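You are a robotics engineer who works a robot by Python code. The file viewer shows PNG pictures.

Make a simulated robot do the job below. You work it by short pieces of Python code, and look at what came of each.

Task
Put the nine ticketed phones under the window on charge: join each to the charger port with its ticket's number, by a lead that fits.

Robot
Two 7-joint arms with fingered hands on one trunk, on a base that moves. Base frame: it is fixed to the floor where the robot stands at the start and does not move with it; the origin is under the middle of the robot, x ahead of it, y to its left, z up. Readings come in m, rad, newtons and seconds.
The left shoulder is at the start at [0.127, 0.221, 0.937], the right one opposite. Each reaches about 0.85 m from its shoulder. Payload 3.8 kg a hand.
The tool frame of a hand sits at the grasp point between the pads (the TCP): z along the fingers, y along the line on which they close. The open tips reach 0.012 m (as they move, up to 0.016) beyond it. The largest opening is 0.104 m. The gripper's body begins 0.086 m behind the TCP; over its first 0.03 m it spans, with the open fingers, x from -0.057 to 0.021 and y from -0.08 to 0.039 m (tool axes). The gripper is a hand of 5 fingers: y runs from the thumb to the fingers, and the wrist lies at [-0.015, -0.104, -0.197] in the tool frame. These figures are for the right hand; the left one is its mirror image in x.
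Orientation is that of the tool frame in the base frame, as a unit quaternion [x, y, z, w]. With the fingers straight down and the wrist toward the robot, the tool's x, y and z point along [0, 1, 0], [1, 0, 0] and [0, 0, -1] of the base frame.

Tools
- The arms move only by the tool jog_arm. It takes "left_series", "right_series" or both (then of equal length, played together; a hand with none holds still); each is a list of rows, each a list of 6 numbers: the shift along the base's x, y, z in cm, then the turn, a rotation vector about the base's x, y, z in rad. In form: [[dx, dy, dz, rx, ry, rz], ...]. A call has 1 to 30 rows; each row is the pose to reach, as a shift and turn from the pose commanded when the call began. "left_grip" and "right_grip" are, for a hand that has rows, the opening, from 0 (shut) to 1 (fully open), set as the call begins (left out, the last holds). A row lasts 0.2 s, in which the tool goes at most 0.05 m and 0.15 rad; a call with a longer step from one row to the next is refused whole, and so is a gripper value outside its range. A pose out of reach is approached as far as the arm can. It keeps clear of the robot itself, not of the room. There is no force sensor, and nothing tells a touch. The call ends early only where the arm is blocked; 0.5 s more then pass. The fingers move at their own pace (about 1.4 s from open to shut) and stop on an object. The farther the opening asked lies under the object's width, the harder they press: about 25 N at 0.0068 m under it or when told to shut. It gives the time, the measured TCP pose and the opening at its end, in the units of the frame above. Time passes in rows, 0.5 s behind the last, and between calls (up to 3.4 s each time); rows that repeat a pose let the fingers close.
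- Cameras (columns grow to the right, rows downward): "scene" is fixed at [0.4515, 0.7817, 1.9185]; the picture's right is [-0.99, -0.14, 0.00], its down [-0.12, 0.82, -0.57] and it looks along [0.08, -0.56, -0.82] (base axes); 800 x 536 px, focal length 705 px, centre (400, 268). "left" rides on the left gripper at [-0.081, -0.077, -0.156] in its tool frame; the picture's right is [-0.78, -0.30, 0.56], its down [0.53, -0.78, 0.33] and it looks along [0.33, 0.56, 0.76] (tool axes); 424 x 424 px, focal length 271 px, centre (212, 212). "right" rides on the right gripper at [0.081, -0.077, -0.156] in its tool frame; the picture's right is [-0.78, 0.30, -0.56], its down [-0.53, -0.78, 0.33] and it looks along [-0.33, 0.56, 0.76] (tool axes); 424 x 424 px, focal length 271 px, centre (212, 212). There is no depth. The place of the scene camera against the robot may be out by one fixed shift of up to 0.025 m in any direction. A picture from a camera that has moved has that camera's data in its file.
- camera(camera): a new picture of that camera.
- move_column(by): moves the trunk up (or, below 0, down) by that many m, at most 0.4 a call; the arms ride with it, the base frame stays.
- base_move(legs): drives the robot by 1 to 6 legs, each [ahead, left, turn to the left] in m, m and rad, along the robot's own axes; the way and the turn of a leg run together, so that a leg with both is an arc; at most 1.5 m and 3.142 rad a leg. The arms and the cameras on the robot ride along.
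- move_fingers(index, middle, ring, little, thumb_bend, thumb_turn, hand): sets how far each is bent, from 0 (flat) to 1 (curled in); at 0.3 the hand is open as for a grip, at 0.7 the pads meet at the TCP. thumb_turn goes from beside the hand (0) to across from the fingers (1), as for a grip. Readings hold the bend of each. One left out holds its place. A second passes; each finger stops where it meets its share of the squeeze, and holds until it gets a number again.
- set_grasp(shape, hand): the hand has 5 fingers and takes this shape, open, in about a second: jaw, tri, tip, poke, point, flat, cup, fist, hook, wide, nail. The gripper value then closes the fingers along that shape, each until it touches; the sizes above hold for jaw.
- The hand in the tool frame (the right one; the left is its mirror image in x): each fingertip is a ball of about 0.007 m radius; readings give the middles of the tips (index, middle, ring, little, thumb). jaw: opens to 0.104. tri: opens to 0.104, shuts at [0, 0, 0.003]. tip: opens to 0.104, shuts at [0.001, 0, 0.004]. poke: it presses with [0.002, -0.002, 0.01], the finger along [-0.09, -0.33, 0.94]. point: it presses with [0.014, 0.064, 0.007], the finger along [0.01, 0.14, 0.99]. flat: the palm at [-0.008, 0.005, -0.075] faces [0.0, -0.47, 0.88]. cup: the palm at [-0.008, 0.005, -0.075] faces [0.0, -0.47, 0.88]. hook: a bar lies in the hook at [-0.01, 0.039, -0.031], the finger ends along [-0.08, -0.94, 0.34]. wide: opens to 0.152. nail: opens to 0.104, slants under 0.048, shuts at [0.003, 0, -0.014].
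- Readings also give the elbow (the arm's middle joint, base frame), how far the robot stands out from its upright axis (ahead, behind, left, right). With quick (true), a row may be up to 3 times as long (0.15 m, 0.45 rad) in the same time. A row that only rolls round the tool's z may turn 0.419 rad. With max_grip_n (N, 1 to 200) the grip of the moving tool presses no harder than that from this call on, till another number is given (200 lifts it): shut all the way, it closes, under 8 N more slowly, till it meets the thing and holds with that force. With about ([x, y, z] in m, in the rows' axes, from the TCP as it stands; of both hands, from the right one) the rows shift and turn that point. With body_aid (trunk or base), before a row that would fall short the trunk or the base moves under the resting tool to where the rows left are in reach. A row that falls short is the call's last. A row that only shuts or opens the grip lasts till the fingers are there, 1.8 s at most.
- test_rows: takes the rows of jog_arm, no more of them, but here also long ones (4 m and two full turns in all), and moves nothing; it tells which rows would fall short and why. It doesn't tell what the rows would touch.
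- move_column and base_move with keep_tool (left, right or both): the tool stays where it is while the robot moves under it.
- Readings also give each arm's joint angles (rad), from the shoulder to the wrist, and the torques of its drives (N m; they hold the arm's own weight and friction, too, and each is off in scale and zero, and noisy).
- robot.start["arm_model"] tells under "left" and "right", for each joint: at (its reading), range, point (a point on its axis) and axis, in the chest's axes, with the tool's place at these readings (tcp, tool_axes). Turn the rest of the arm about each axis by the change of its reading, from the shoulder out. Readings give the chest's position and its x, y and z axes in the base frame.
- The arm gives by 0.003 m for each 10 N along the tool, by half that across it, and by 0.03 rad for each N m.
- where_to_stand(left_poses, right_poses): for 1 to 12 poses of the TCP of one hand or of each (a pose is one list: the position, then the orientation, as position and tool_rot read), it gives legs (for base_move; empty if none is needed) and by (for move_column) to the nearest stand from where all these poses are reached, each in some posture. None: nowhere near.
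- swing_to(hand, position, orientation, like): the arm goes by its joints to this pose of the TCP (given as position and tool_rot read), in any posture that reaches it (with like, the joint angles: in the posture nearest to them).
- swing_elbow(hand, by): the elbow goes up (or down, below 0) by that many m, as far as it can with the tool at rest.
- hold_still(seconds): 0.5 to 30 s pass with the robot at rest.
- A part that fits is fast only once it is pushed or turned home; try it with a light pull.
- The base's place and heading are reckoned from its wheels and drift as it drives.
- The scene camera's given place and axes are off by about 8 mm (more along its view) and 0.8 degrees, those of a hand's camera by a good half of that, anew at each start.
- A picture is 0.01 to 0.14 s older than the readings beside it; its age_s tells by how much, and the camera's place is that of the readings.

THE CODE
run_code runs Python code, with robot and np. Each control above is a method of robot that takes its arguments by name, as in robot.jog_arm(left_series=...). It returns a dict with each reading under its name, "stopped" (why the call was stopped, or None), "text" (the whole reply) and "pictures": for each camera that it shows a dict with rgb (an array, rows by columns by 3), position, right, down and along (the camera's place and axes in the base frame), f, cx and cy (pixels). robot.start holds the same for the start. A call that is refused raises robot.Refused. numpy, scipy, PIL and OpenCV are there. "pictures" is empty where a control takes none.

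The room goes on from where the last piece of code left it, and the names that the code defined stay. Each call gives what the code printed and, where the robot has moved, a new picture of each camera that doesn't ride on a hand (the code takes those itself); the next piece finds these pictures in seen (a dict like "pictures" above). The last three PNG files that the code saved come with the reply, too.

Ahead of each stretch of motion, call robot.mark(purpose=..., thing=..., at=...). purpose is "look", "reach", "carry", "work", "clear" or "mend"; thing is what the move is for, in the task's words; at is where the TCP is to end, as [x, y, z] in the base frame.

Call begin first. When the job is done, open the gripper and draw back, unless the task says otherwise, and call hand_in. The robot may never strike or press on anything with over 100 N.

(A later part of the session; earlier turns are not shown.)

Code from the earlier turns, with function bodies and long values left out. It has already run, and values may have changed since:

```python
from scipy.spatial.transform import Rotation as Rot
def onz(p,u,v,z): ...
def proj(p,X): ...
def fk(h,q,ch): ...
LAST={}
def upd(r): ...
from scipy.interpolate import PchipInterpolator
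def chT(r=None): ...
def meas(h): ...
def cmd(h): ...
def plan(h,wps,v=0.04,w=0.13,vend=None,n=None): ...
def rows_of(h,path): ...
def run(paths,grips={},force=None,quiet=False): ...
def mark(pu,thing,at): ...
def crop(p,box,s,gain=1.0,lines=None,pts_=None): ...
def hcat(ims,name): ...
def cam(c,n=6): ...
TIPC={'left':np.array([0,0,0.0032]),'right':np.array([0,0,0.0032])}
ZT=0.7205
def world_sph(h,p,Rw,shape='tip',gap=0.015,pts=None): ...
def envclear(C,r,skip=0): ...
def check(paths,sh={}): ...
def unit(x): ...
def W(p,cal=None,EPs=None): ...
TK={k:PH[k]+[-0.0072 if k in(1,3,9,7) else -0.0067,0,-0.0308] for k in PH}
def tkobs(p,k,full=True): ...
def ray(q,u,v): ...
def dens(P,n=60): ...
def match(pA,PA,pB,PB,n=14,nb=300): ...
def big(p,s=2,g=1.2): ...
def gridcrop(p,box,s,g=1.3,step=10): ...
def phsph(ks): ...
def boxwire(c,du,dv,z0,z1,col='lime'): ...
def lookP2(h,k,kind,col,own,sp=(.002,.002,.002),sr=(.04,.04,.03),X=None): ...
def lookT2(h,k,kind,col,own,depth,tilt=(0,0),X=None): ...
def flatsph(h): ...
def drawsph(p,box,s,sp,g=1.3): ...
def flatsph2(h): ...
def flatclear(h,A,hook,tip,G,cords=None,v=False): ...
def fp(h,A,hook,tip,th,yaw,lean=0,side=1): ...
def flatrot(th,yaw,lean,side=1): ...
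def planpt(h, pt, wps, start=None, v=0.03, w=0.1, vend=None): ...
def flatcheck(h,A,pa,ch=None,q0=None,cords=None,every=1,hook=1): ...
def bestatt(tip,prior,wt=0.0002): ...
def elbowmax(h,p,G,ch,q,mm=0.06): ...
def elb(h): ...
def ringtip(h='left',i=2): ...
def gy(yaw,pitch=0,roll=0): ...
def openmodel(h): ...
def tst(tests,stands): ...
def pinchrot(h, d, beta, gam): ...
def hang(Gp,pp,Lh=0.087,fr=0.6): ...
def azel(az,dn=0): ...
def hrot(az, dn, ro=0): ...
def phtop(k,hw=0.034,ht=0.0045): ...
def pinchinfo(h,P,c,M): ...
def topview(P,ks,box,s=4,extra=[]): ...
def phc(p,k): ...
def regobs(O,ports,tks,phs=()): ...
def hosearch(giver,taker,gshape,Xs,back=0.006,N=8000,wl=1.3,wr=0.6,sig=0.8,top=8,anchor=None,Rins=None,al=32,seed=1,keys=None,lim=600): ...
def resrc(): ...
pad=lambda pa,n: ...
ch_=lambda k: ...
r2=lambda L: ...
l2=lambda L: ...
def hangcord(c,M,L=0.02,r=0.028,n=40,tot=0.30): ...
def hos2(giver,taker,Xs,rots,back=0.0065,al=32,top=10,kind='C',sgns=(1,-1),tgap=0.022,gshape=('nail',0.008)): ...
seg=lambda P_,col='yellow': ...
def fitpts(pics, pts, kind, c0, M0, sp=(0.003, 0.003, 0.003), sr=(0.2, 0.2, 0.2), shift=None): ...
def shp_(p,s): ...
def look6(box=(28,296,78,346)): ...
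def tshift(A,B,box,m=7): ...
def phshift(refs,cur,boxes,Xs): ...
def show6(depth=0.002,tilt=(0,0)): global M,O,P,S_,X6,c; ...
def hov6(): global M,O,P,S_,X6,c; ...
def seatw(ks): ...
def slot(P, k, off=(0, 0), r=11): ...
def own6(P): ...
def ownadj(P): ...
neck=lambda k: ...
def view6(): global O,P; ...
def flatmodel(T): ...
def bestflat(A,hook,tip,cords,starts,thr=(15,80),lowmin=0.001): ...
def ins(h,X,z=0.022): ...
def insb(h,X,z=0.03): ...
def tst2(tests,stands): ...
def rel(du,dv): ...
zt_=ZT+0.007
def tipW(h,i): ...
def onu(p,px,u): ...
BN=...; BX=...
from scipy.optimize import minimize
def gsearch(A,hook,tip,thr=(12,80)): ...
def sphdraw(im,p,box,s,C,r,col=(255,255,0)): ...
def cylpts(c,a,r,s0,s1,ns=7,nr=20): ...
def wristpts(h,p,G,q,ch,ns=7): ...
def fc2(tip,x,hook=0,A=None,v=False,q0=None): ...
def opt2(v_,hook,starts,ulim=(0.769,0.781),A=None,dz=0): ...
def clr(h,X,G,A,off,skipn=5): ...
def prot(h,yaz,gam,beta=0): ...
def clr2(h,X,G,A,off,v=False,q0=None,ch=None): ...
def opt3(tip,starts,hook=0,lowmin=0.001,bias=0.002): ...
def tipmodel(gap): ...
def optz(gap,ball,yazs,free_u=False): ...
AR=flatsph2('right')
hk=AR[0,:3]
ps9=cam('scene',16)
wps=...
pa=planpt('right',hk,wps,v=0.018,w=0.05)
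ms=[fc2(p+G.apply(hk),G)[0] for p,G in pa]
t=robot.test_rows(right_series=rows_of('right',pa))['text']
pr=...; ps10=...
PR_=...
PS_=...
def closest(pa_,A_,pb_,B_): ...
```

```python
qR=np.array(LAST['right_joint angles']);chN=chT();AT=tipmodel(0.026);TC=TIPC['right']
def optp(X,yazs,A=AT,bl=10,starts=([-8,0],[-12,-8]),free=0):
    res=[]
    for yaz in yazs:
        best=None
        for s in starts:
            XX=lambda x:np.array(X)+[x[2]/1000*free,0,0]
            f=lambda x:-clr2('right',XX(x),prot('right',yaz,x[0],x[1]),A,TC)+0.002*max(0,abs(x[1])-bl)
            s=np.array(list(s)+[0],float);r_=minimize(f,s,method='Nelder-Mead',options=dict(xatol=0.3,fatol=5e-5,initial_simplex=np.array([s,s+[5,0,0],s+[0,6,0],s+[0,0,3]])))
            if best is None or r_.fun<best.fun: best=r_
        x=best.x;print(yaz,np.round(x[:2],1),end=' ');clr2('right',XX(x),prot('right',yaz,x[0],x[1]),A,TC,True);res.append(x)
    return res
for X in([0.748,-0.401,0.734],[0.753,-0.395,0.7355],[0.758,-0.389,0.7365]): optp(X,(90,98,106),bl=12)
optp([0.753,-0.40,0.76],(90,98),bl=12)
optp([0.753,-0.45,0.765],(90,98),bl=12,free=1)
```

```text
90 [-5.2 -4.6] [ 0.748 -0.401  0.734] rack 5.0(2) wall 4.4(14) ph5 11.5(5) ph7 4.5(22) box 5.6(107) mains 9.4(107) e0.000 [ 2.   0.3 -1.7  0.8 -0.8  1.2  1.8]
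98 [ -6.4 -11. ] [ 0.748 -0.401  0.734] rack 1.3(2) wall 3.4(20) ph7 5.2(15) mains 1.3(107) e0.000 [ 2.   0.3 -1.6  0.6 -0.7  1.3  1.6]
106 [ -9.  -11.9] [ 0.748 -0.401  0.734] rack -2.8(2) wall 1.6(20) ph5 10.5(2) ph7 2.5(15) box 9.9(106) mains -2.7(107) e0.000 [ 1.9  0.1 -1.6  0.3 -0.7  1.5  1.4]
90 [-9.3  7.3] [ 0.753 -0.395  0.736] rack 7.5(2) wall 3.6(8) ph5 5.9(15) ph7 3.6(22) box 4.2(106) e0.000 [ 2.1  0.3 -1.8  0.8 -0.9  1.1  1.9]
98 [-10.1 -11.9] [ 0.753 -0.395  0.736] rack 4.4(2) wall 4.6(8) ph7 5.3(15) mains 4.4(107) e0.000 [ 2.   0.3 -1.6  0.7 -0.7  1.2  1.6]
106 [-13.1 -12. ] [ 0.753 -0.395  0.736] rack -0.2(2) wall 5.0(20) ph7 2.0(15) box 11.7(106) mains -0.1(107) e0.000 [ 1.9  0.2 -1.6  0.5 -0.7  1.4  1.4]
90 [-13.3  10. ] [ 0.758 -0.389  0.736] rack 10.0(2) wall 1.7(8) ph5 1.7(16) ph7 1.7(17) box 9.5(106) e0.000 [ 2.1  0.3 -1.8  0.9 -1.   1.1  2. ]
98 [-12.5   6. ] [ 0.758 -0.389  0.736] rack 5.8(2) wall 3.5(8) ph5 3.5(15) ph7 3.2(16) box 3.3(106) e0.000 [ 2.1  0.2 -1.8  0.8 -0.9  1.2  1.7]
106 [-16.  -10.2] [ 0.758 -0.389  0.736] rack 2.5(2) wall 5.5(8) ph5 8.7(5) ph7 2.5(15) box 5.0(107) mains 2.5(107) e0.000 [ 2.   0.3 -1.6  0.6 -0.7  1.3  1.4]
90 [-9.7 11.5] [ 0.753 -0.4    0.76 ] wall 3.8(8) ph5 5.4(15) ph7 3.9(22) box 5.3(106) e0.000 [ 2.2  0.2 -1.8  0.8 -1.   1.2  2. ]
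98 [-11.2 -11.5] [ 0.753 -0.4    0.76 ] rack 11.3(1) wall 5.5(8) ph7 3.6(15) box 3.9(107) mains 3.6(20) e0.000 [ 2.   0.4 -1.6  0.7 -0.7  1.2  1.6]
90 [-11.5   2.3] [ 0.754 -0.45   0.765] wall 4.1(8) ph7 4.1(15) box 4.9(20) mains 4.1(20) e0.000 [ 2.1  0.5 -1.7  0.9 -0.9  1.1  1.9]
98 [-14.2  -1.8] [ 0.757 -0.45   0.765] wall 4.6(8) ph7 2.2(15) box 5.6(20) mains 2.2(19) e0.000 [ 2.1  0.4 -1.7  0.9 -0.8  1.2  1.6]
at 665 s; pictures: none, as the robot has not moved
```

```python
for o in match(pr,[(213,50),(235,90),(258,132)],ps10,[(273.3,116),(275.2,130),(278,143)],n=4): print([(np.round(x[0],4).tolist(),round(x[2],4)) for x in o])
print([np.round(onu(pr,px,u),3).tolist() for px in[(213,50),(258,132)] for u in(0.79,0.798)])
big(pr,2,1.6).save('a.png')
BXs=BX.copy();BX[BN.index('box'),0]-=0.004;BX[BN.index('box'),4]-=0.004
for X in([0.753,-0.395,0.7355],[0.753,-0.395,0.753],[0.753,-0.43,0.755],[0.753,-0.47,0.757],[0.75,-0.51,0.76]):
    optp(X,(92,96),bl=14,starts=([-10,-10],),free=X[1]<-0.40)
BX[:]=BXs
```

```text
[([0.7957, -0.4822, 0.884], np.float64(-0.0))]
[([0.7969, -0.4804, 0.8518], np.float64(-0.0))]
[([0.7965, -0.4813, 0.8125], np.float64(-0.0004))]
[([0.7923, -0.4986, 0.7935], np.float64(-0.0143))]
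[[0.79, -0.491, 0.895], [0.798, -0.479, 0.88], [0.79, -0.491, 0.776], [0.798, -0.479, 0.748]]
92 [-8.9 -5.3] [ 0.753 -0.395  0.736] rack 6.8(2) wall 3.5(8) ph5 9.4(15) ph7 3.5(17) box 3.7(107) mains 11.3(107) e0.000 [ 2.   0.3 -1.7  0.8 -0.8  1.1  1.8]
96 [-10. -10.] [ 0.753 -0.395  0.736] rack 4.9(2) wall 4.5(8) ph5 11.4(5) ph7 4.5(16) box 7.9(107) mains 7.6(107) e0.000 [ 2.   0.3 -1.6  0.7 -0.8  1.2  1.6]
92 [-9.8 -9.4] [ 0.753 -0.395  0.753] wall 4.1(8) ph5 10.8(5) ph7 4.1(16) box 4.2(107) mains 10.8(20) e0.000 [ 2.   0.4 -1.6  0.9 -0.8  1.1  1.8]
96 [-10.5 -12.4] [ 0.753 -0.395  0.753] rack 10.8(1) wall 4.7(8) ph7 4.7(15) box 5.8(107) mains 5.4(20) e0.000 [ 2.   0.4 -1.6  0.8 -0.7  1.2  1.6]
92 [-11.2  -6.2] [ 0.753 -0.43   0.755] wall 5.1(8) ph7 3.1(15) box 10.0(107) mains 3.1(20) e0.000 [ 2.   0.5 -1.7  0.9 -0.8  1.1  1.8]
96 [-12.1  -5.7] [ 0.753 -0.43   0.755] rack 10.4(1) wall 6.2(8) ph7 1.8(15) box 9.0(107) mains 1.9(20) e0.000 [ 2.   0.4 -1.6  0.9 -0.8  1.2  1.7]
92 [-9.4  0.2] [ 0.747 -0.47   0.757] rack 6.5(1) wall 10.1(8) ph7 3.4(5) box 10.6(20) mains 3.4(11) e0.000 [ 2.1  0.5 -1.7  0.9 -0.9  1.2  1.8]
96 [-35.9 -14. ] [ 0.758 -0.47   0.757] rack 10.0(2) ph7 10.0(2) mains 10.2(8) e0.000 [ 1.9  0.8 -1.5  1.3 -0.8  0.7  1.4]
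92 [-37.2 -13.9] [ 0.759 -0.51   0.76 ]  e0.000 [ 1.9  0.9 -1.5  1.4 -0.8  0.7  1.4]
96 [-39.6 -14. ] [ 0.761 -0.51   0.76 ]  e0.000 [ 1.9  0.9 -1.5  1.4 -0.7  0.7  1.3]
at 665 s; pictures: a.png
```

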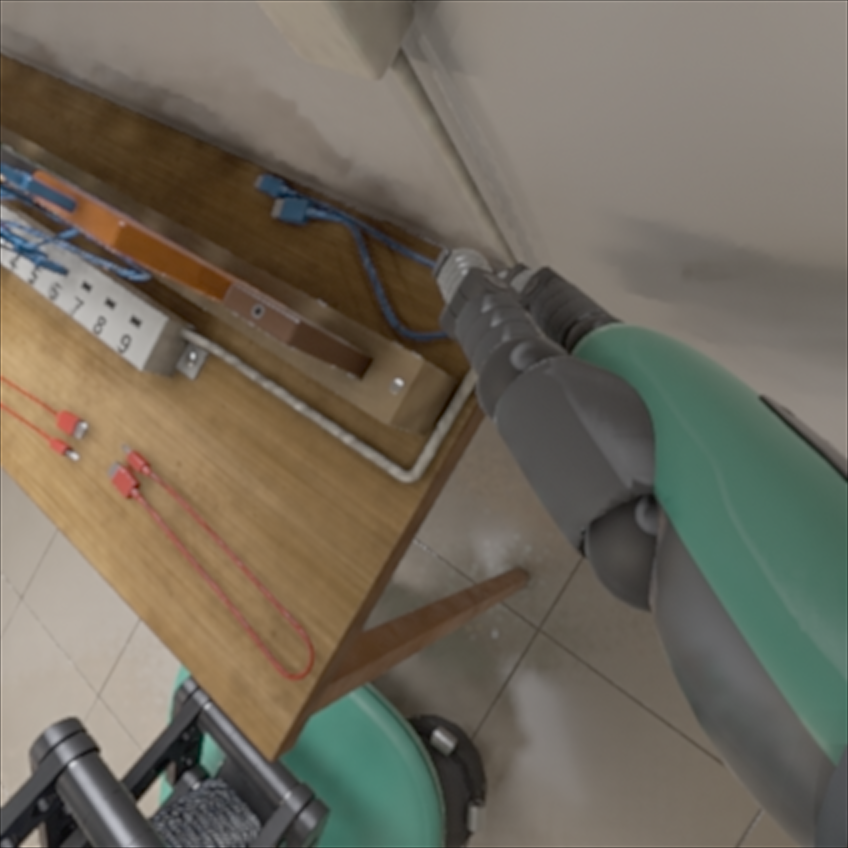

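```python
print([np.round(onu(pr,px,0.779),3).tolist() for px in[(190,39),(148,22)]])
BX[BN.index('mains')]=[0.793,0.81,-0.4848,-0.4772,0.74,0.92]
def corridor(A,x0,vs,zlim,bias=0.004,lam=0.00006):
    BXs=BX.copy();BX[BN.index('box'),0]-=bias;BX[BN.index('box'),4]-=bias;out=[];x=np.array(x0,float)
    try:
        for v_ in vs:
            xp=x.copy()
            def f(x):
                c=clr2('right',[x[0]/1000,v_,x[1]/1000],prot('right',*x[2:]),A,TC)
                return -min(c,0.012)+lam*0.1*np.sum((x-xp)**2)+0.002*max(0,zlim[0]-x[1],x[1]-zlim[1])+0.002*max(0,abs(x[4])-14)
            r_=minimize(f,x,method='Nelder-Mead',options=dict(xatol=0.2,fatol=2e-5,maxfev=900,initial_simplex=np.vstack([x,x+np.diag([2,3,3,-3,3])])));x=r_.x;out.append((v_,x.copy()))
            print(np.round(x[2:],1),end=' ');clr2('right',[x[0]/1000,v_,x[1]/1000],prot('right',*x[2:]),A,TC,True)
    finally: BX[:]=BXs
    return out
COR=corridor(AT,[753,753,95,-10.3,-11],np.arange(-0.395,-0.54,-0.015),(752,770))
```

```text
[[0.779, -0.494, 0.918], [0.779, -0.466, 0.922]]
[ 94.4  -7.7 -13.5] [ 0.75  -0.395  0.752] rack 9.1(1) wall 5.4(14) ph7 5.4(15) box 5.4(107) mains 9.0(107) e0.000 [ 2.   0.4 -1.6  0.7 -0.7  1.2  1.7]
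[ 93.2  -7.6 -10.3] [ 0.75  -0.41   0.753] rack 9.7(1) wall 5.3(14) ph7 5.3(16) box 5.3(107) mains 5.3(20) e0.000 [ 2.   0.4 -1.6  0.8 -0.8  1.2  1.7]
[86.8 -7.5 -8.2] [ 0.75  -0.425  0.757] rack 10.5(4) wall 5.1(14) ph7 5.1(16) box 10.0(107) mains 5.1(20) e0.000 [ 2.   0.5 -1.7  0.9 -0.8  1.1  1.9]
[86.6 -7.7 -7.4] [ 0.75  -0.44   0.757] rack 10.9(4) wall 5.1(14) ph7 5.1(15) mains 5.1(20) e0.000 [ 2.1  0.5 -1.7  0.9 -0.8  1.1  1.9]
[80.7 -9.7 -4.3] [ 0.751 -0.455  0.757] wall 5.1(14) ph7 5.1(15) mains 5.1(19) e0.000 [ 2.1  0.6 -1.7  1.1 -0.9  1.   2. ]
[86.  -9.  -3.1] [ 0.747 -0.47   0.757] rack 9.3(1) wall 9.3(8) ph7 6.3(5) mains 6.3(18) e0.000 [ 2.1  0.6 -1.7  1.  -0.9  1.1  1.9]
[ 77.7 -22.4  -8.3] [ 0.747 -0.485  0.764]  e0.000 [ 2.1  0.8 -1.8  1.4 -1.   0.7  2.1]
[ 77.7 -22.4  -8.3] [ 0.747 -0.5    0.764]  e0.000 [ 2.1  0.8 -1.8  1.4 -1.   0.7  2. ]
[ 77.7 -22.4  -8.3] [ 0.747 -0.515  0.764]  e0.000 [ 2.1  0.9 -1.8  1.4 -1.   0.7  2. ]
[ 77.7 -22.4  -8.3] [ 0.747 -0.53   0.764]  e0.000 [ 2.1  0.9 -1.7  1.4 -1.   0.8  1.9]
at 665 s; pictures: none, as the robot has not moved
```

```python
BX[BN.index('box')]=[0.778,0.81,-0.498,-0.458,0.914,0.961]
WR=np.array([-0.015,-0.104,-0.197]);ah=unit([0,0.6,0.8])
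def rollpath(h,X1,G1,off,sign,mid,v=0.035,w=0.145,k=8):
    p0,G0=cmd(h);x,Rm,pts,ax=fk(h,np.array(LAST[h+'_joint angles']),chT());s=np.sign(ax[6]@G0.apply(ah))*sign
    a0,a1=G0.apply(ah),G1.apply(ah);c=np.cross(a0,a1);sw=unit(c)*np.arccos(a0@a1)
    th=((Rot.from_rotvec(sw)*G0).inv()*G1).as_rotvec()@ah
    if th*s<0: th+=2*np.pi*s
    wr=WR*[(-1 if h=='left' else 1),1,1];w0=p0+G0.apply(wr);w1=np.array(X1)-G1.apply(off)+G1.apply(wr);print('roll',round(th,2),np.round(w0,3),np.round(w1,3))
    f=PchipInterpolator([0]+[m[0] for m in mid]+[1],np.array([w0]+[m[1] for m in mid]+[w1]))
    ts=np.linspace(0,1,k+1)[1:];return planpt(h,wr,[(f(t),Rot.from_rotvec(sw*t)*G0*Rot.from_rotvec(ah*th*t)) for t in ts],v=v,w=w)
G1=prot('right',80,-20,-8);X1=np.array([0.742,-0.535,0.772])
pa=rollpath('right',X1,G1,TC,1,[(0.22,[0.615,-0.72,1.01]),(0.5,[0.61,-0.70,1.0])],k=12)
check({'right':pa},{'right':('tip',0.104)});print(robot.test_rows(right_series=rows_of('right',pa[:30]))['text'][:100])
print([envclear(*world_sph('right',p,G,'tip',0.104))[:3:2] for p,G in pa[::3]])
```

```text
roll 4.53 [ 0.712 -0.709  1.003] [ 0.666 -0.653  0.949]
right n 33 err 0.0000 margin 0.26 |j6| 0.94 body ((0.0232, 8, 'wall'), 32) fingers ((0.0164, 2, 'ph7'), 30) q [ 1.93  0.87 -1.44  1.34 -1.11  0.94  1.95]
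between (0.5155, 30)
right hand would fall short: row 23, 24, 25, 26, 27, 28, 29, 30 (row 23: joint 7 at its end (1 is at
[(0.0476, 'wall'), (0.0752, 'wall'), (0.0742, 'wall'), (0.0648, 'wall'), (0.069, 'wall'), (0.0755, 'box'), (0.0613, 'wall'), (0.0475, 'wall'), (0.0414, 'rack'), (0.0255, 'rack'), (0.0164, 'ph7')]
at 665 s; pictures: scene
```

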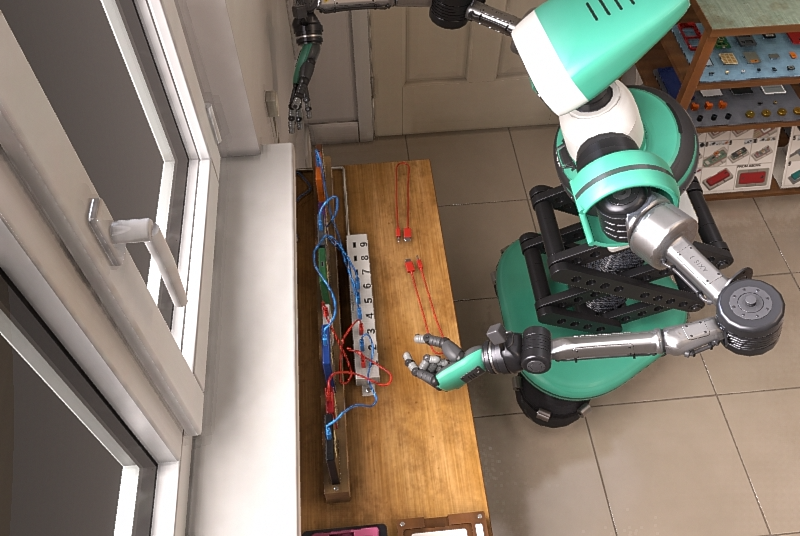

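```python
wp1=pa[15];p1=plan('right',[pa[3],pa[7],pa[11],wp1],v=0.04,w=0.145);check({'right':p1},{'right':(AR,0)});t=robot.test_rows(right_series=rows_of('right',p1))['text'];print(t[:60])
if t.startswith('every'):
    mark('reach','lead for phone 8',pa[-1][0]);run({'right':p1})
    upd(robot.set_grasp(shape='tip',hand='right'))
    p2=plan('right',[pa[19],pa[23],pa[27],pa[-1]],v=0.04,w=0.145,vend=0.015);check({'right':p2},{'right':('tip',0.06)});t=robot.test_rows(right_series=rows_of('right',p2))['text'];print(t[:60])
    if t.startswith('every'):
        run({'right':p2},{'right':0.25},force=6);print(LAST['right_bend'],LAST['right_fingertips'])
        pr2=cam('right',8);ps11=cam('scene',8)
        hcat([big(pr2,2,1.7),crop(ps11,(260,40,400,250),4,1.5)],'a.png')
```

```text
right n 17 err 0.0000 margin 0.26 |j6| 1.24 body ((0.0415, 5, 'wall'), 0) fingers ((0.0378, 3, 'wall'), 0) q [ 2.03  1.11 -1.43  1.56 -0.96  1.24 -0.38]
between (0.5561, 16)
every row is in reach
right fingertips at the last pose, as 
right at [ 0.6832 -0.5456  0.8582] off mm [ 0.2 -1.1 -1.6] mrad [-4.  3. -4.] gap 0.0388 idx [ 0.0115  0.097  -0.025 ] thb [ 0.0399  0.0555 -0.0474] q [ 2.39  1.08 -1.92  1.54 -0.75  1.13 -0.49] tq [11.91 -4.52  8.59 -0.62  0.77 -0.17  0.01]
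right n 18 err 0.0000 margin 0.64 |j6| 0.92 body ((0.0232, 8, 'wall'), 17) fingers ((0.0275, 1, 'rack'), 16) q [ 1.98  0.87 -1.52  1.33 -1.05  0.92  1.92]
between (0.536, 16)
every row is in reach
right fingertips at the last pose, as 
right at [ 0.7424 -0.5363  0.7749] off mm [ 1.5 -1.1 -0.1] mrad [5. 3. 4.] gap 0.0234 idx [0.0007 0.0203 0.0057] thb [-0.0002 -0.0211  0.0033] q [ 2.43  0.78 -2.22  1.32 -0.46  0.74  1.64] tq [14.76 -3.31  7.6  -1.58  0.56 -0.43 -0.01]
[0.59, 0.93, 0.95, 0.96, 0.61, 1.0] [[0.0007, 0.0203, 0.0057], [-0.0098, -0.0042, -0.0475], [-0.0247, -0.0077, -0.0559], [-0.037, -0.0087, -0.0624], [-0.0002, -0.0211, 0.0033]]
at 673 s; pictures: scene, a.png
```

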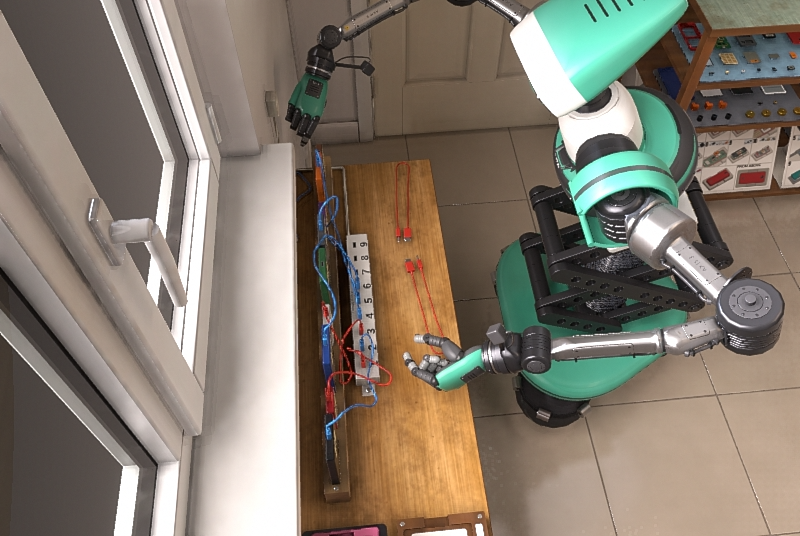

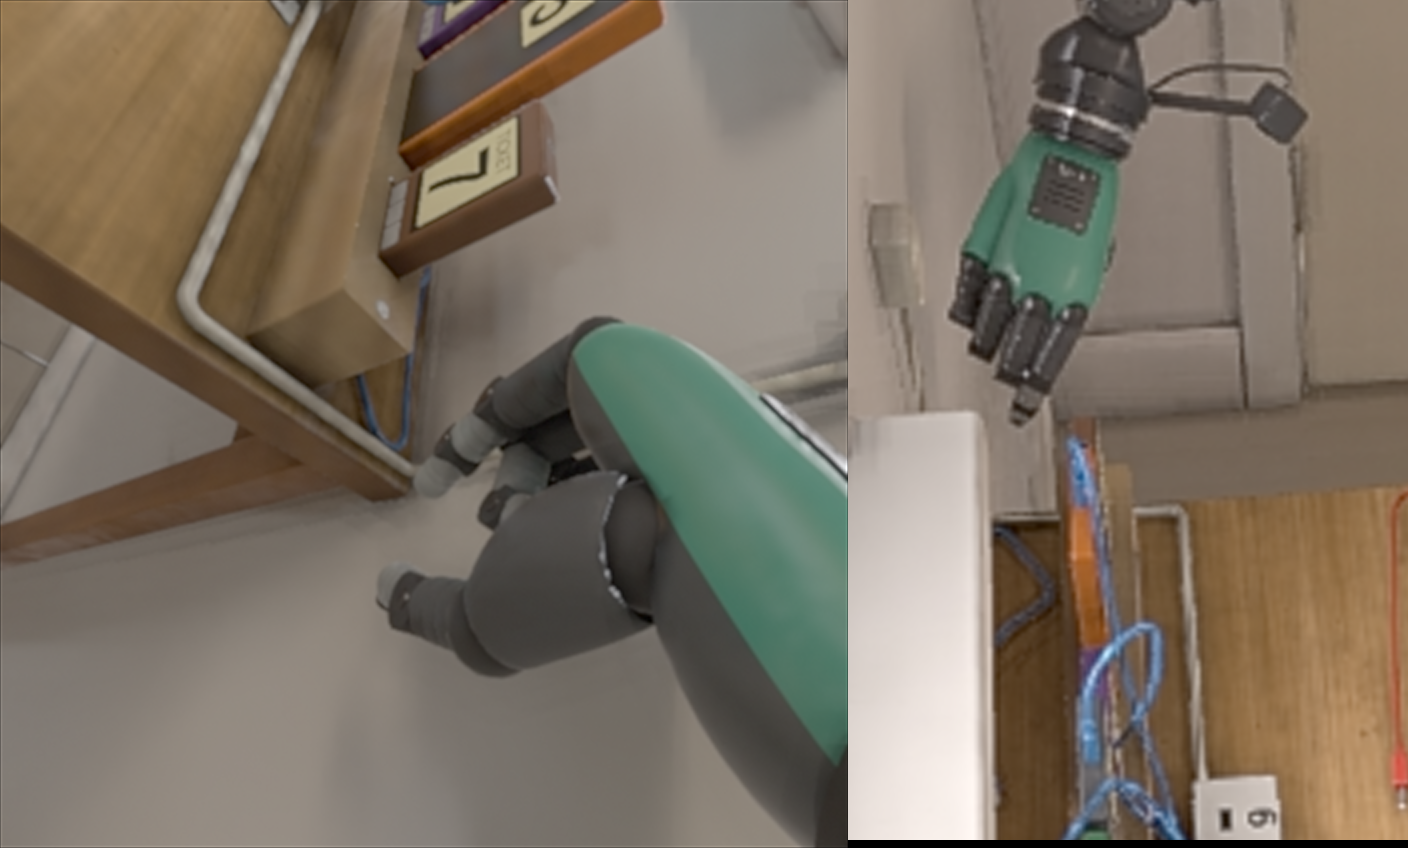

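```python
p,G=meas('right');C,r_=world_sph('right',p,G,AT,0);bx=np.array([268,45,350,155])
im1=sphdraw(crop(ps11,tuple(bx),9,1.5),ps11,bx,9,C[:23],r_[:23])
L_=[]
for nm in('ph5','ph7','rack'):
    b=BX[BN.index(nm)].copy();b[3]=min(b[3],-0.25);b[4]=0.772 if nm!='rack' else ZT
    for z in(b[4],b[5]):
        c=[(b[0],b[2],z),(b[1],b[2],z),(b[1],b[3],z),(b[0],b[3],z)];L_+=[(np.array(c[i]),np.array(c[(i+1)%4]),(0,255,0)) for i in range(4)]
    L_+=[(np.array([u,b[2],b[4]]),np.array([u,b[2],b[5]]),(0,255,0)) for u in b[:2]]
t_=tkobs(pr2,7);print(t_[0] if t_ else None,proj(W(pr2),TK[7]))
im2=crop(pr2,(110,0,340,260),4,1.6,lines=L_,pts_=[(tipW('right',0),(255,0,0))])
hcat([im1,im2],'a.png')
```

```text
[232.4453  85.8092] [231.2767  84.7627]
at 673 s; pictures: a.png
```

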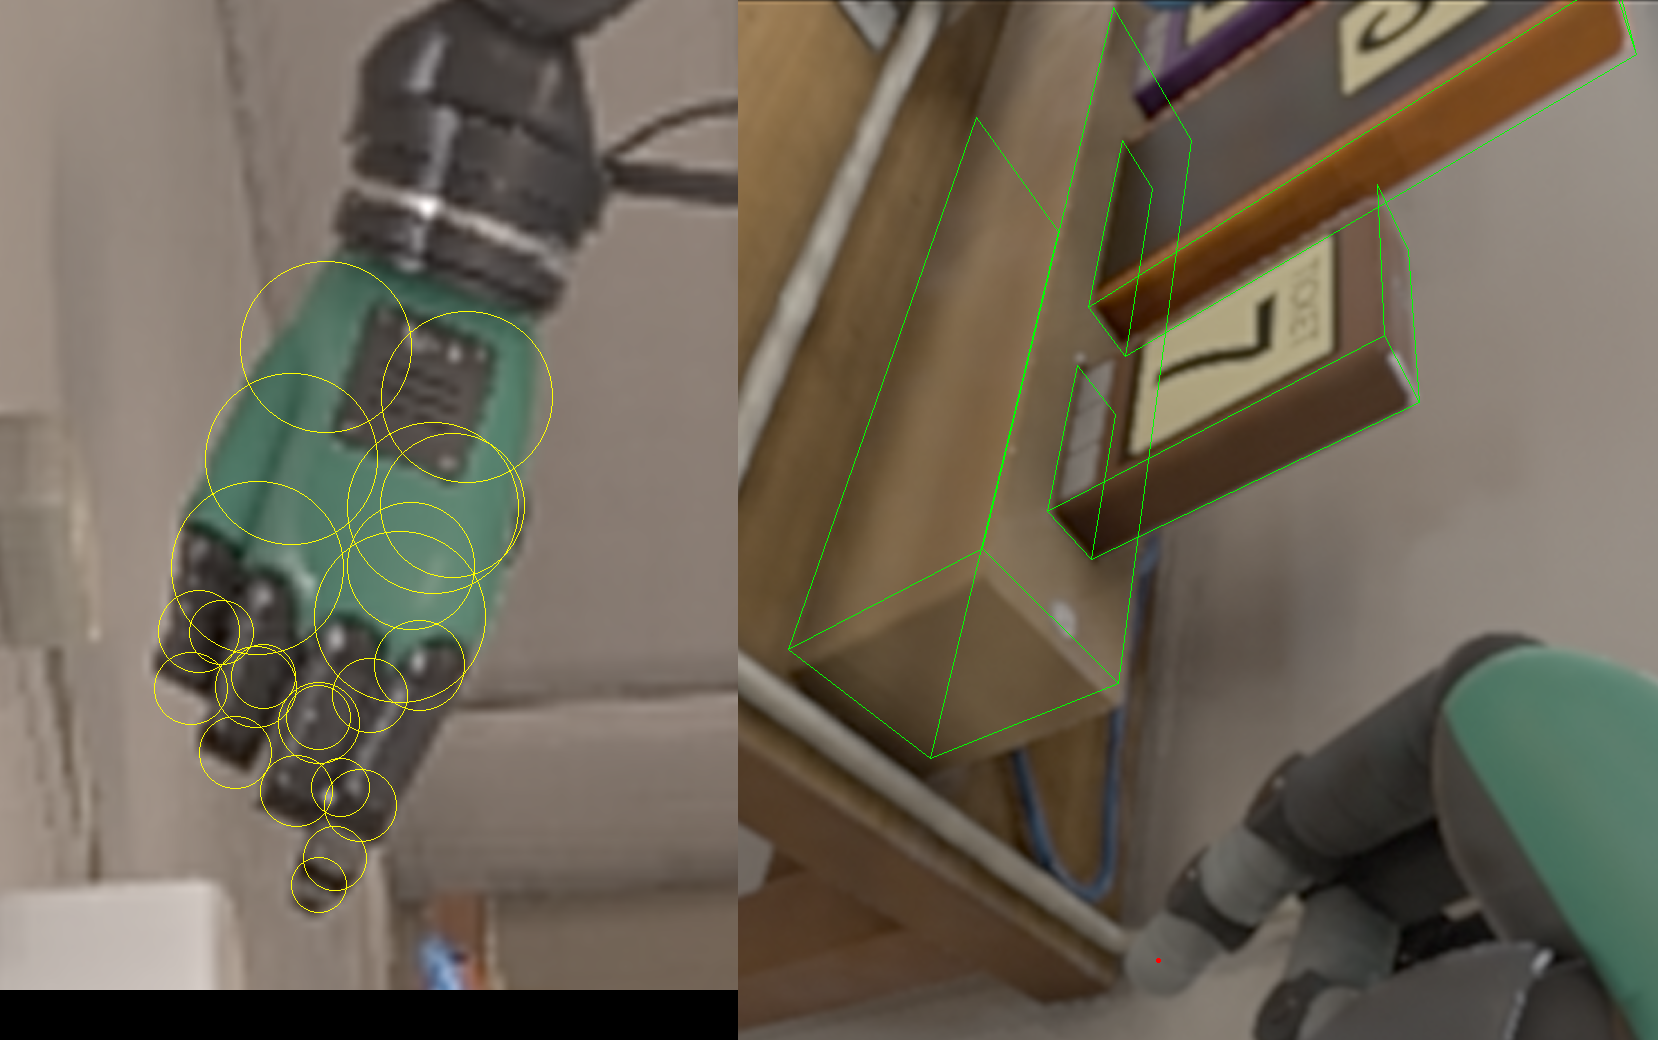

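```python
BX[BN.index('rack'),2]=-0.470;qS=np.array(LAST['right_joint angles']);chN=chT()
wps=[([0.745,-0.49,0.764],prot('right',80,-17,-7)),([0.7495,-0.457,0.758],prot('right',83,-9.8,-5)),([0.750,-0.425,0.756],prot('right',88,-7.8,-8.5)),([0.7505,-0.397,0.753],prot('right',93.5,-8.2,-12))]
pa=planpt('right',TC,wps,v=0.009,w=0.04,vend=0.005)
for p,G in pa[3:]: clr2('right',p+G.apply(TC),G,AT,TC,True)
clr2('right',[0.7515,-0.397,0.7335],prot('right',94,-8.6,-10),AT,TC,True)
```

```text
[ 0.744 -0.506  0.767]  e0.000 [ 2.4  0.7 -2.2  1.3 -0.5  0.7  1.7]
[ 0.744 -0.497  0.765] rack 10.6(1) e0.000 [ 2.4  0.7 -2.2  1.3 -0.5  0.7  1.7]
[ 0.745 -0.489  0.764] rack 10.7(1) mains 9.1(8) e0.000 [ 2.4  0.7 -2.2  1.3 -0.4  0.7  1.7]
[ 0.746 -0.481  0.762] rack 11.2(1) ph7 10.6(5) mains 5.7(8) e0.000 [ 2.4  0.6 -2.2  1.2 -0.4  0.8  1.7]
[ 0.748 -0.473  0.761] wall 11.8(8) ph7 6.5(5) mains 3.4(8) e0.000 [ 2.4  0.6 -2.2  1.2 -0.4  0.8  1.8]
[ 0.749 -0.466  0.759] wall 9.2(8) ph7 4.6(15) mains 5.7(8) e0.000 [ 2.4  0.5 -2.2  1.1 -0.4  0.9  1.7]
[ 0.749 -0.458  0.758] wall 7.1(8) ph7 3.5(15) mains 5.7(11) e0.000 [ 2.3  0.5 -2.2  1.1 -0.4  0.9  1.7]
[ 0.75  -0.45   0.757] rack 10.7(4) wall 6.3(8) ph7 3.6(15) mains 5.7(19) e0.000 [ 2.3  0.5 -2.2  1.  -0.4  0.9  1.7]
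[ 0.75  -0.441  0.757] rack 9.8(4) wall 5.7(14) ph7 4.4(15) mains 7.2(19) e0.000 [ 2.3  0.4 -2.2  1.  -0.4  1.   1.7]
[ 0.75  -0.433  0.757] rack 10.3(4) wall 5.3(14) ph7 4.9(15) mains 5.5(20) e0.000 [ 2.3  0.4 -2.1  0.9 -0.3  1.   1.7]
[ 0.75  -0.424  0.756] rack 10.8(4) wall 5.2(14) ph7 4.7(16) mains 4.3(20) e0.000 [ 2.3  0.4 -2.1  0.9 -0.3  1.   1.7]
[ 0.75  -0.416  0.755] rack 11.4(1) wall 5.2(14) ph7 4.5(16) box 11.0(107) mains 5.2(20) e0.000 [ 2.2  0.4 -2.1  0.9 -0.3  1.   1.6]
[ 0.75  -0.407  0.754] rack 10.7(1) wall 5.3(14) ph7 4.6(16) box 8.8(107) mains 7.8(20) e0.000 [ 2.2  0.4 -2.1  0.8 -0.3  1.1  1.6]
[ 0.75  -0.4    0.753] rack 10.1(1) wall 5.3(8) ph7 4.8(16) box 5.3(107) mains 11.2(20) e0.000 [ 2.2  0.3 -2.1  0.8 -0.3  1.1  1.6]
[ 0.75  -0.397  0.753] rack 9.9(1) wall 5.4(8) ph7 4.9(16) box 4.7(107) mains 11.1(107) e0.000 [ 2.2  0.3 -2.1  0.8 -0.3  1.1  1.6]
[ 0.752 -0.397  0.734] rack 4.8(2) wall 4.8(8) ph7 4.1(17) box 9.4(107) mains 10.6(107) e0.000 [ 2.2  0.3 -2.1  0.8 -0.3  1.1  1.5]
at 673 s; pictures: none, as the robot has not moved
```

```python
wps=[([0.7445,-0.49,0.763],prot('right',80,-17,-7)),([0.7495,-0.457,0.757],prot('right',83,-9.3,-5)),([0.750,-0.425,0.753],prot('right',88,-7.9,-8.5)),([0.7505,-0.397,0.748],prot('right',93.5,-8.4,-12))]
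pa=planpt('right',TC,wps,v=0.009,w=0.04,vend=0.004);print(np.round([1e3*clr2('right',p+G.apply(TC),G,AT,TC) for p,G in pa],1))
mark('reach','lead for phone 8',pa[-1][0]);tq0=np.array(LAST['right_joint torques'])
run({'right':pa});print([np.round(tipW('right',i),4) for i in (0,4)],LAST['right_bend'])
pr2=cam('right',6);ps12=cam('scene',12);pts_=[(tipW('right',i),(255,0,0)) for i in (0,4)]+[(np.array([0.7515,-0.397,0.7353]),(0,255,0))]
hcat([crop(pr2,(100,60,360,340),3,1.7,pts_=pts_),crop(ps12,(285,150,330,215),13,2.0,pts_=pts_)],'a.png')
```

```text
[23.1 22.6 16.8 11.7  9.7  9.   5.6  3.3  5.1  4.1  4.1  4.6  4.7  3.2  3.   3.3  3.6  3.8]
right at [ 0.7532 -0.398   0.752 ] off mm [ 3.2 -0.3  0.9] mrad [1. 6. 1.] gap 0.0234 idx [0.0007 0.0203 0.0057] thb [-0.0002 -0.0211  0.0033] q [ 2.15  0.32 -2.03  0.75 -0.3   1.12  1.56] tq [17.23 -1.66  5.63 -2.03  0.86 -0.04  0.06]
[array([ 0.7521, -0.377 ,  0.7506]), array([ 0.7551, -0.4179,  0.7444])] [0.59, 0.93, 0.95, 0.96, 0.61, 1.0]
at 677 s; pictures: scene, a.png
```

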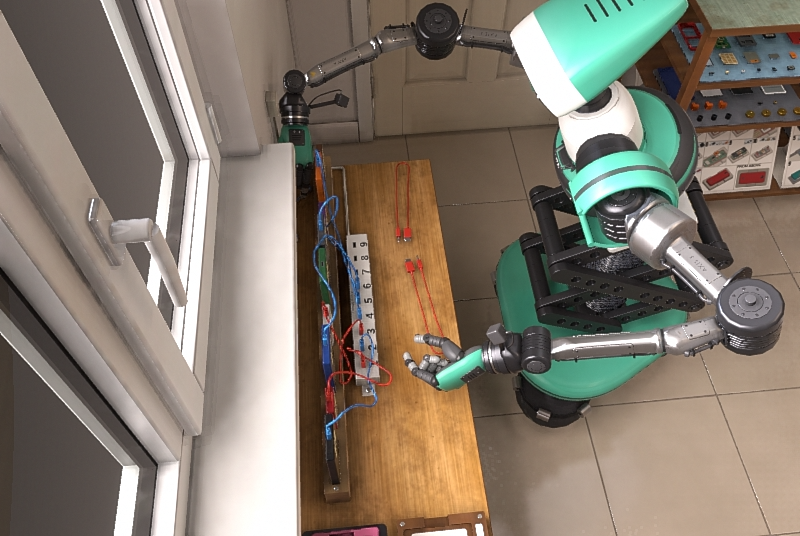

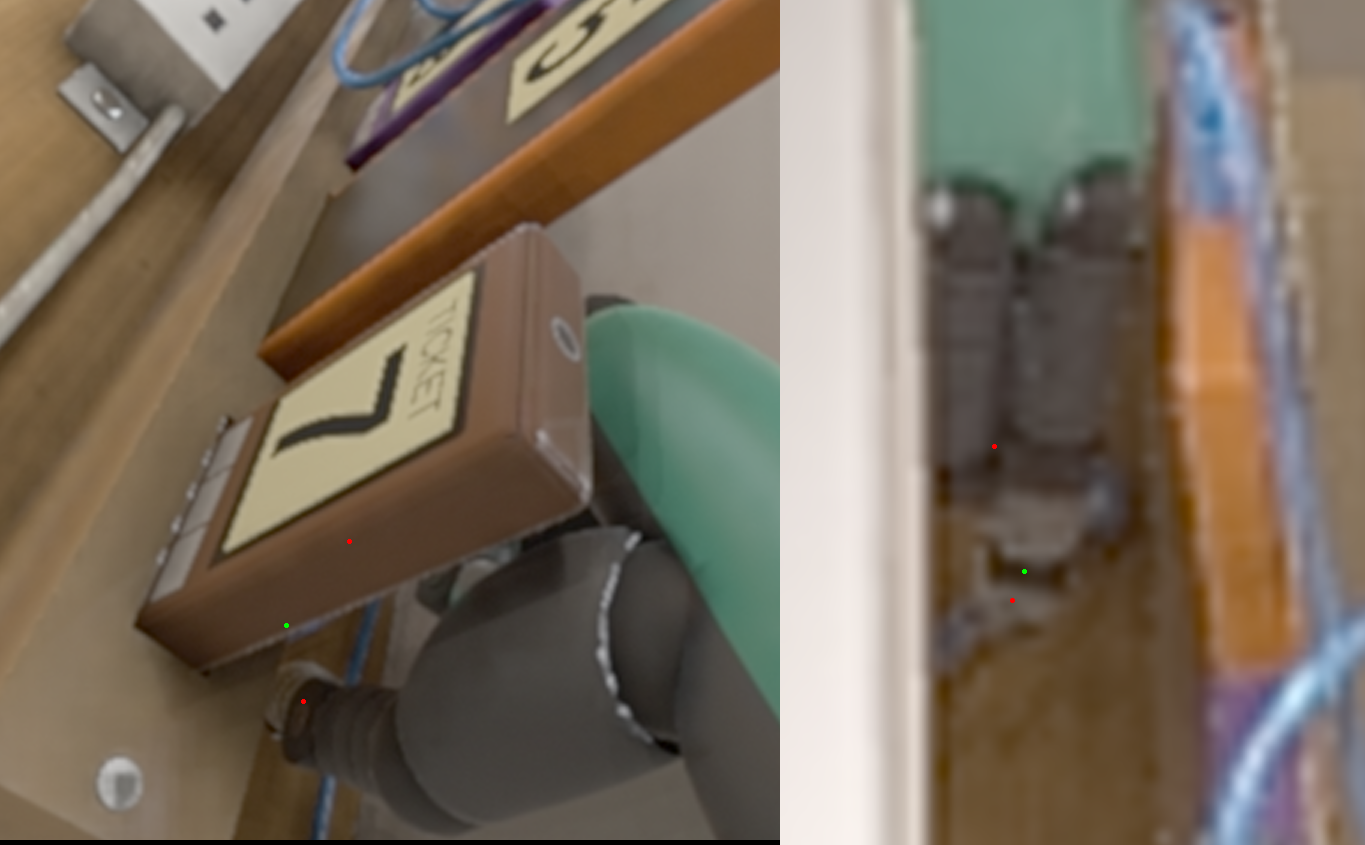

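```python
Gp=prot('right',94,-8.6,-10);Xp=np.array([0.7500,-0.397,0.7338])
pa=planpt('right',TC,[(Xp,Gp)],v=0.005,w=0.04)
mark('reach','lead for phone 8',pa[-1][0])
run({'right':pa});print([np.round(tipW('right',i),4) for i in (0,4)],LAST['right_bend'])
pr3=cam('right',4);ps13=cam('scene',8)
run({'right':[pa[-1]]},{'right':0.0},force=6);print(LAST['right_bend'],LAST['right_finger_gap'],[np.round(tipW('right',i),4) for i in (0,4)])
pa=planpt('right',TC,[([0.749,-0.402,0.750],prot('right',93,-8.3,-11.5))],v=0.006,w=0.04)
mark('carry','lead for phone 8',pa[-1][0]);run({'right':pa})
pr4=cam('right',6);ps14=cam('scene',10)
hcat([crop(pr3,(150,220,280,350),4,1.9),crop(pr4,(150,220,280,350),4,1.9),crop(ps13,(290,160,320,215),10,2.2),crop(ps14,(290,160,320,215),10,2.2)],'a.png')
```

```text
right at [ 0.75   -0.3969  0.7375] off mm [0.4 0.7 0.6] mrad [1. 8. 2.] gap 0.0233 idx [0.0007 0.0203 0.0057] thb [-0.0002 -0.0211  0.0033] q [ 2.14  0.3  -2.04  0.75 -0.32  1.11  1.56] tq [17.45 -0.81  5.17 -1.82  0.79 -0.13  0.04]
[array([ 0.7486, -0.376 ,  0.7354]), array([ 0.7521, -0.417 ,  0.7306])] [0.59, 0.93, 0.95, 0.96, 0.61, 1.0]
right at [ 0.7517 -0.3973  0.7365] off mm [ 2.2  0.3 -0.4] mrad [ 1.  8. -1.] gap 0.0001 idx [0.0018 0.0054 0.0034] thb [ 0.0008 -0.0086  0.0034] q [ 2.14  0.3  -2.04  0.75 -0.32  1.11  1.56] tq [17.6  -1.43  5.56 -1.87  0.86 -0.05  0.04]
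[0.67, 0.93, 0.95, 0.96, 0.7, 1.0] 0.0001 [array([ 0.75  , -0.3915,  0.7339]), array([ 0.752 , -0.4052,  0.7316])]
right at [ 0.7491 -0.4039  0.7539] off mm [ 0.5 -1.2  0.8] mrad [-4.  1.  3.] gap 0.0001 idx [0.0015 0.0037 0.004 ] thb [-0.0001 -0.0076  0.0039] q [ 2.17  0.35 -2.03  0.81 -0.32  1.1   1.58] tq [16.89 -1.97  5.9  -2.16  0.87 -0.02  0.02]
at 681 s; pictures: scene, a.png
```

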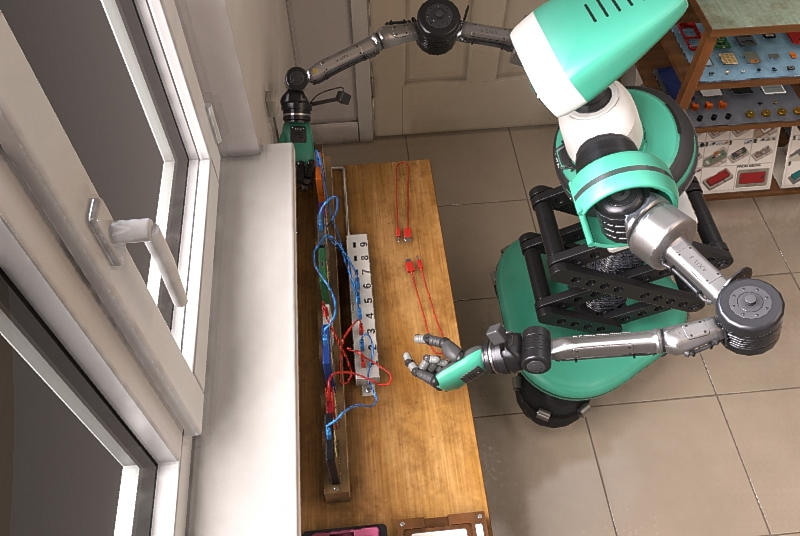

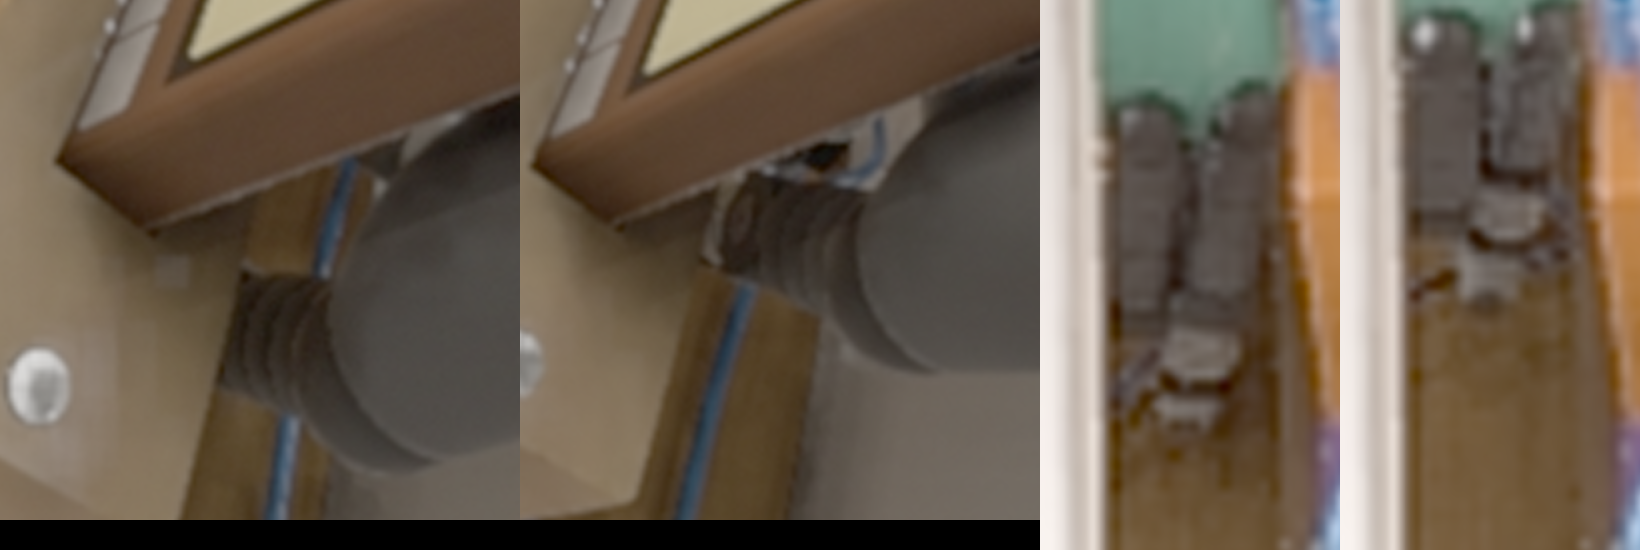

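```python
wps=[([0.749,-0.425,0.757],prot('right',88,-7.9,-8.5)),([0.7485,-0.457,0.763],prot('right',83,-9.3,-5)),([0.7435,-0.49,0.772],prot('right',80,-17,-7)),([0.735,-0.53,0.79],prot('right',78,-22,-8))]
AC=tipmodel(0.002)
pa=planpt('right',TC,wps,v=0.011,w=0.045);print(np.round([1e3*clr2('right',p+G.apply(TC),G,AC,TC) for p,G in pa],1))
mark('carry','lead for phone 8',pa[-1][0]);run({'right':pa});print(LAST['right_bend'])
pr4=cam('right',6);ps14=cam('scene',10)
hcat([big(pr4,2,1.7),crop(ps14,(270,80,350,250),5,1.8)],'a.png')
```

```text
[ 2.5  3.   3.9  3.8  3.2  3.7  4.5  4.8  8.7 15.6 22.6 27.5 30.6 32. ]
right at [ 0.7358 -0.5308  0.7925] off mm [ 2.  -0.6 -0.4] mrad [-2.  6.  1.] gap 0.0001 idx [0.0015 0.0037 0.004 ] thb [-0.0001 -0.0076  0.0039] q [ 2.47  0.82 -2.2   1.42 -0.58  0.67  1.78] tq [13.7  -4.22  8.08 -1.99  0.62 -0.38  0.01]
[0.68, 1.0, 1.0, 1.0, 0.7, 1.0]
at 685 s; pictures: scene, a.png
```

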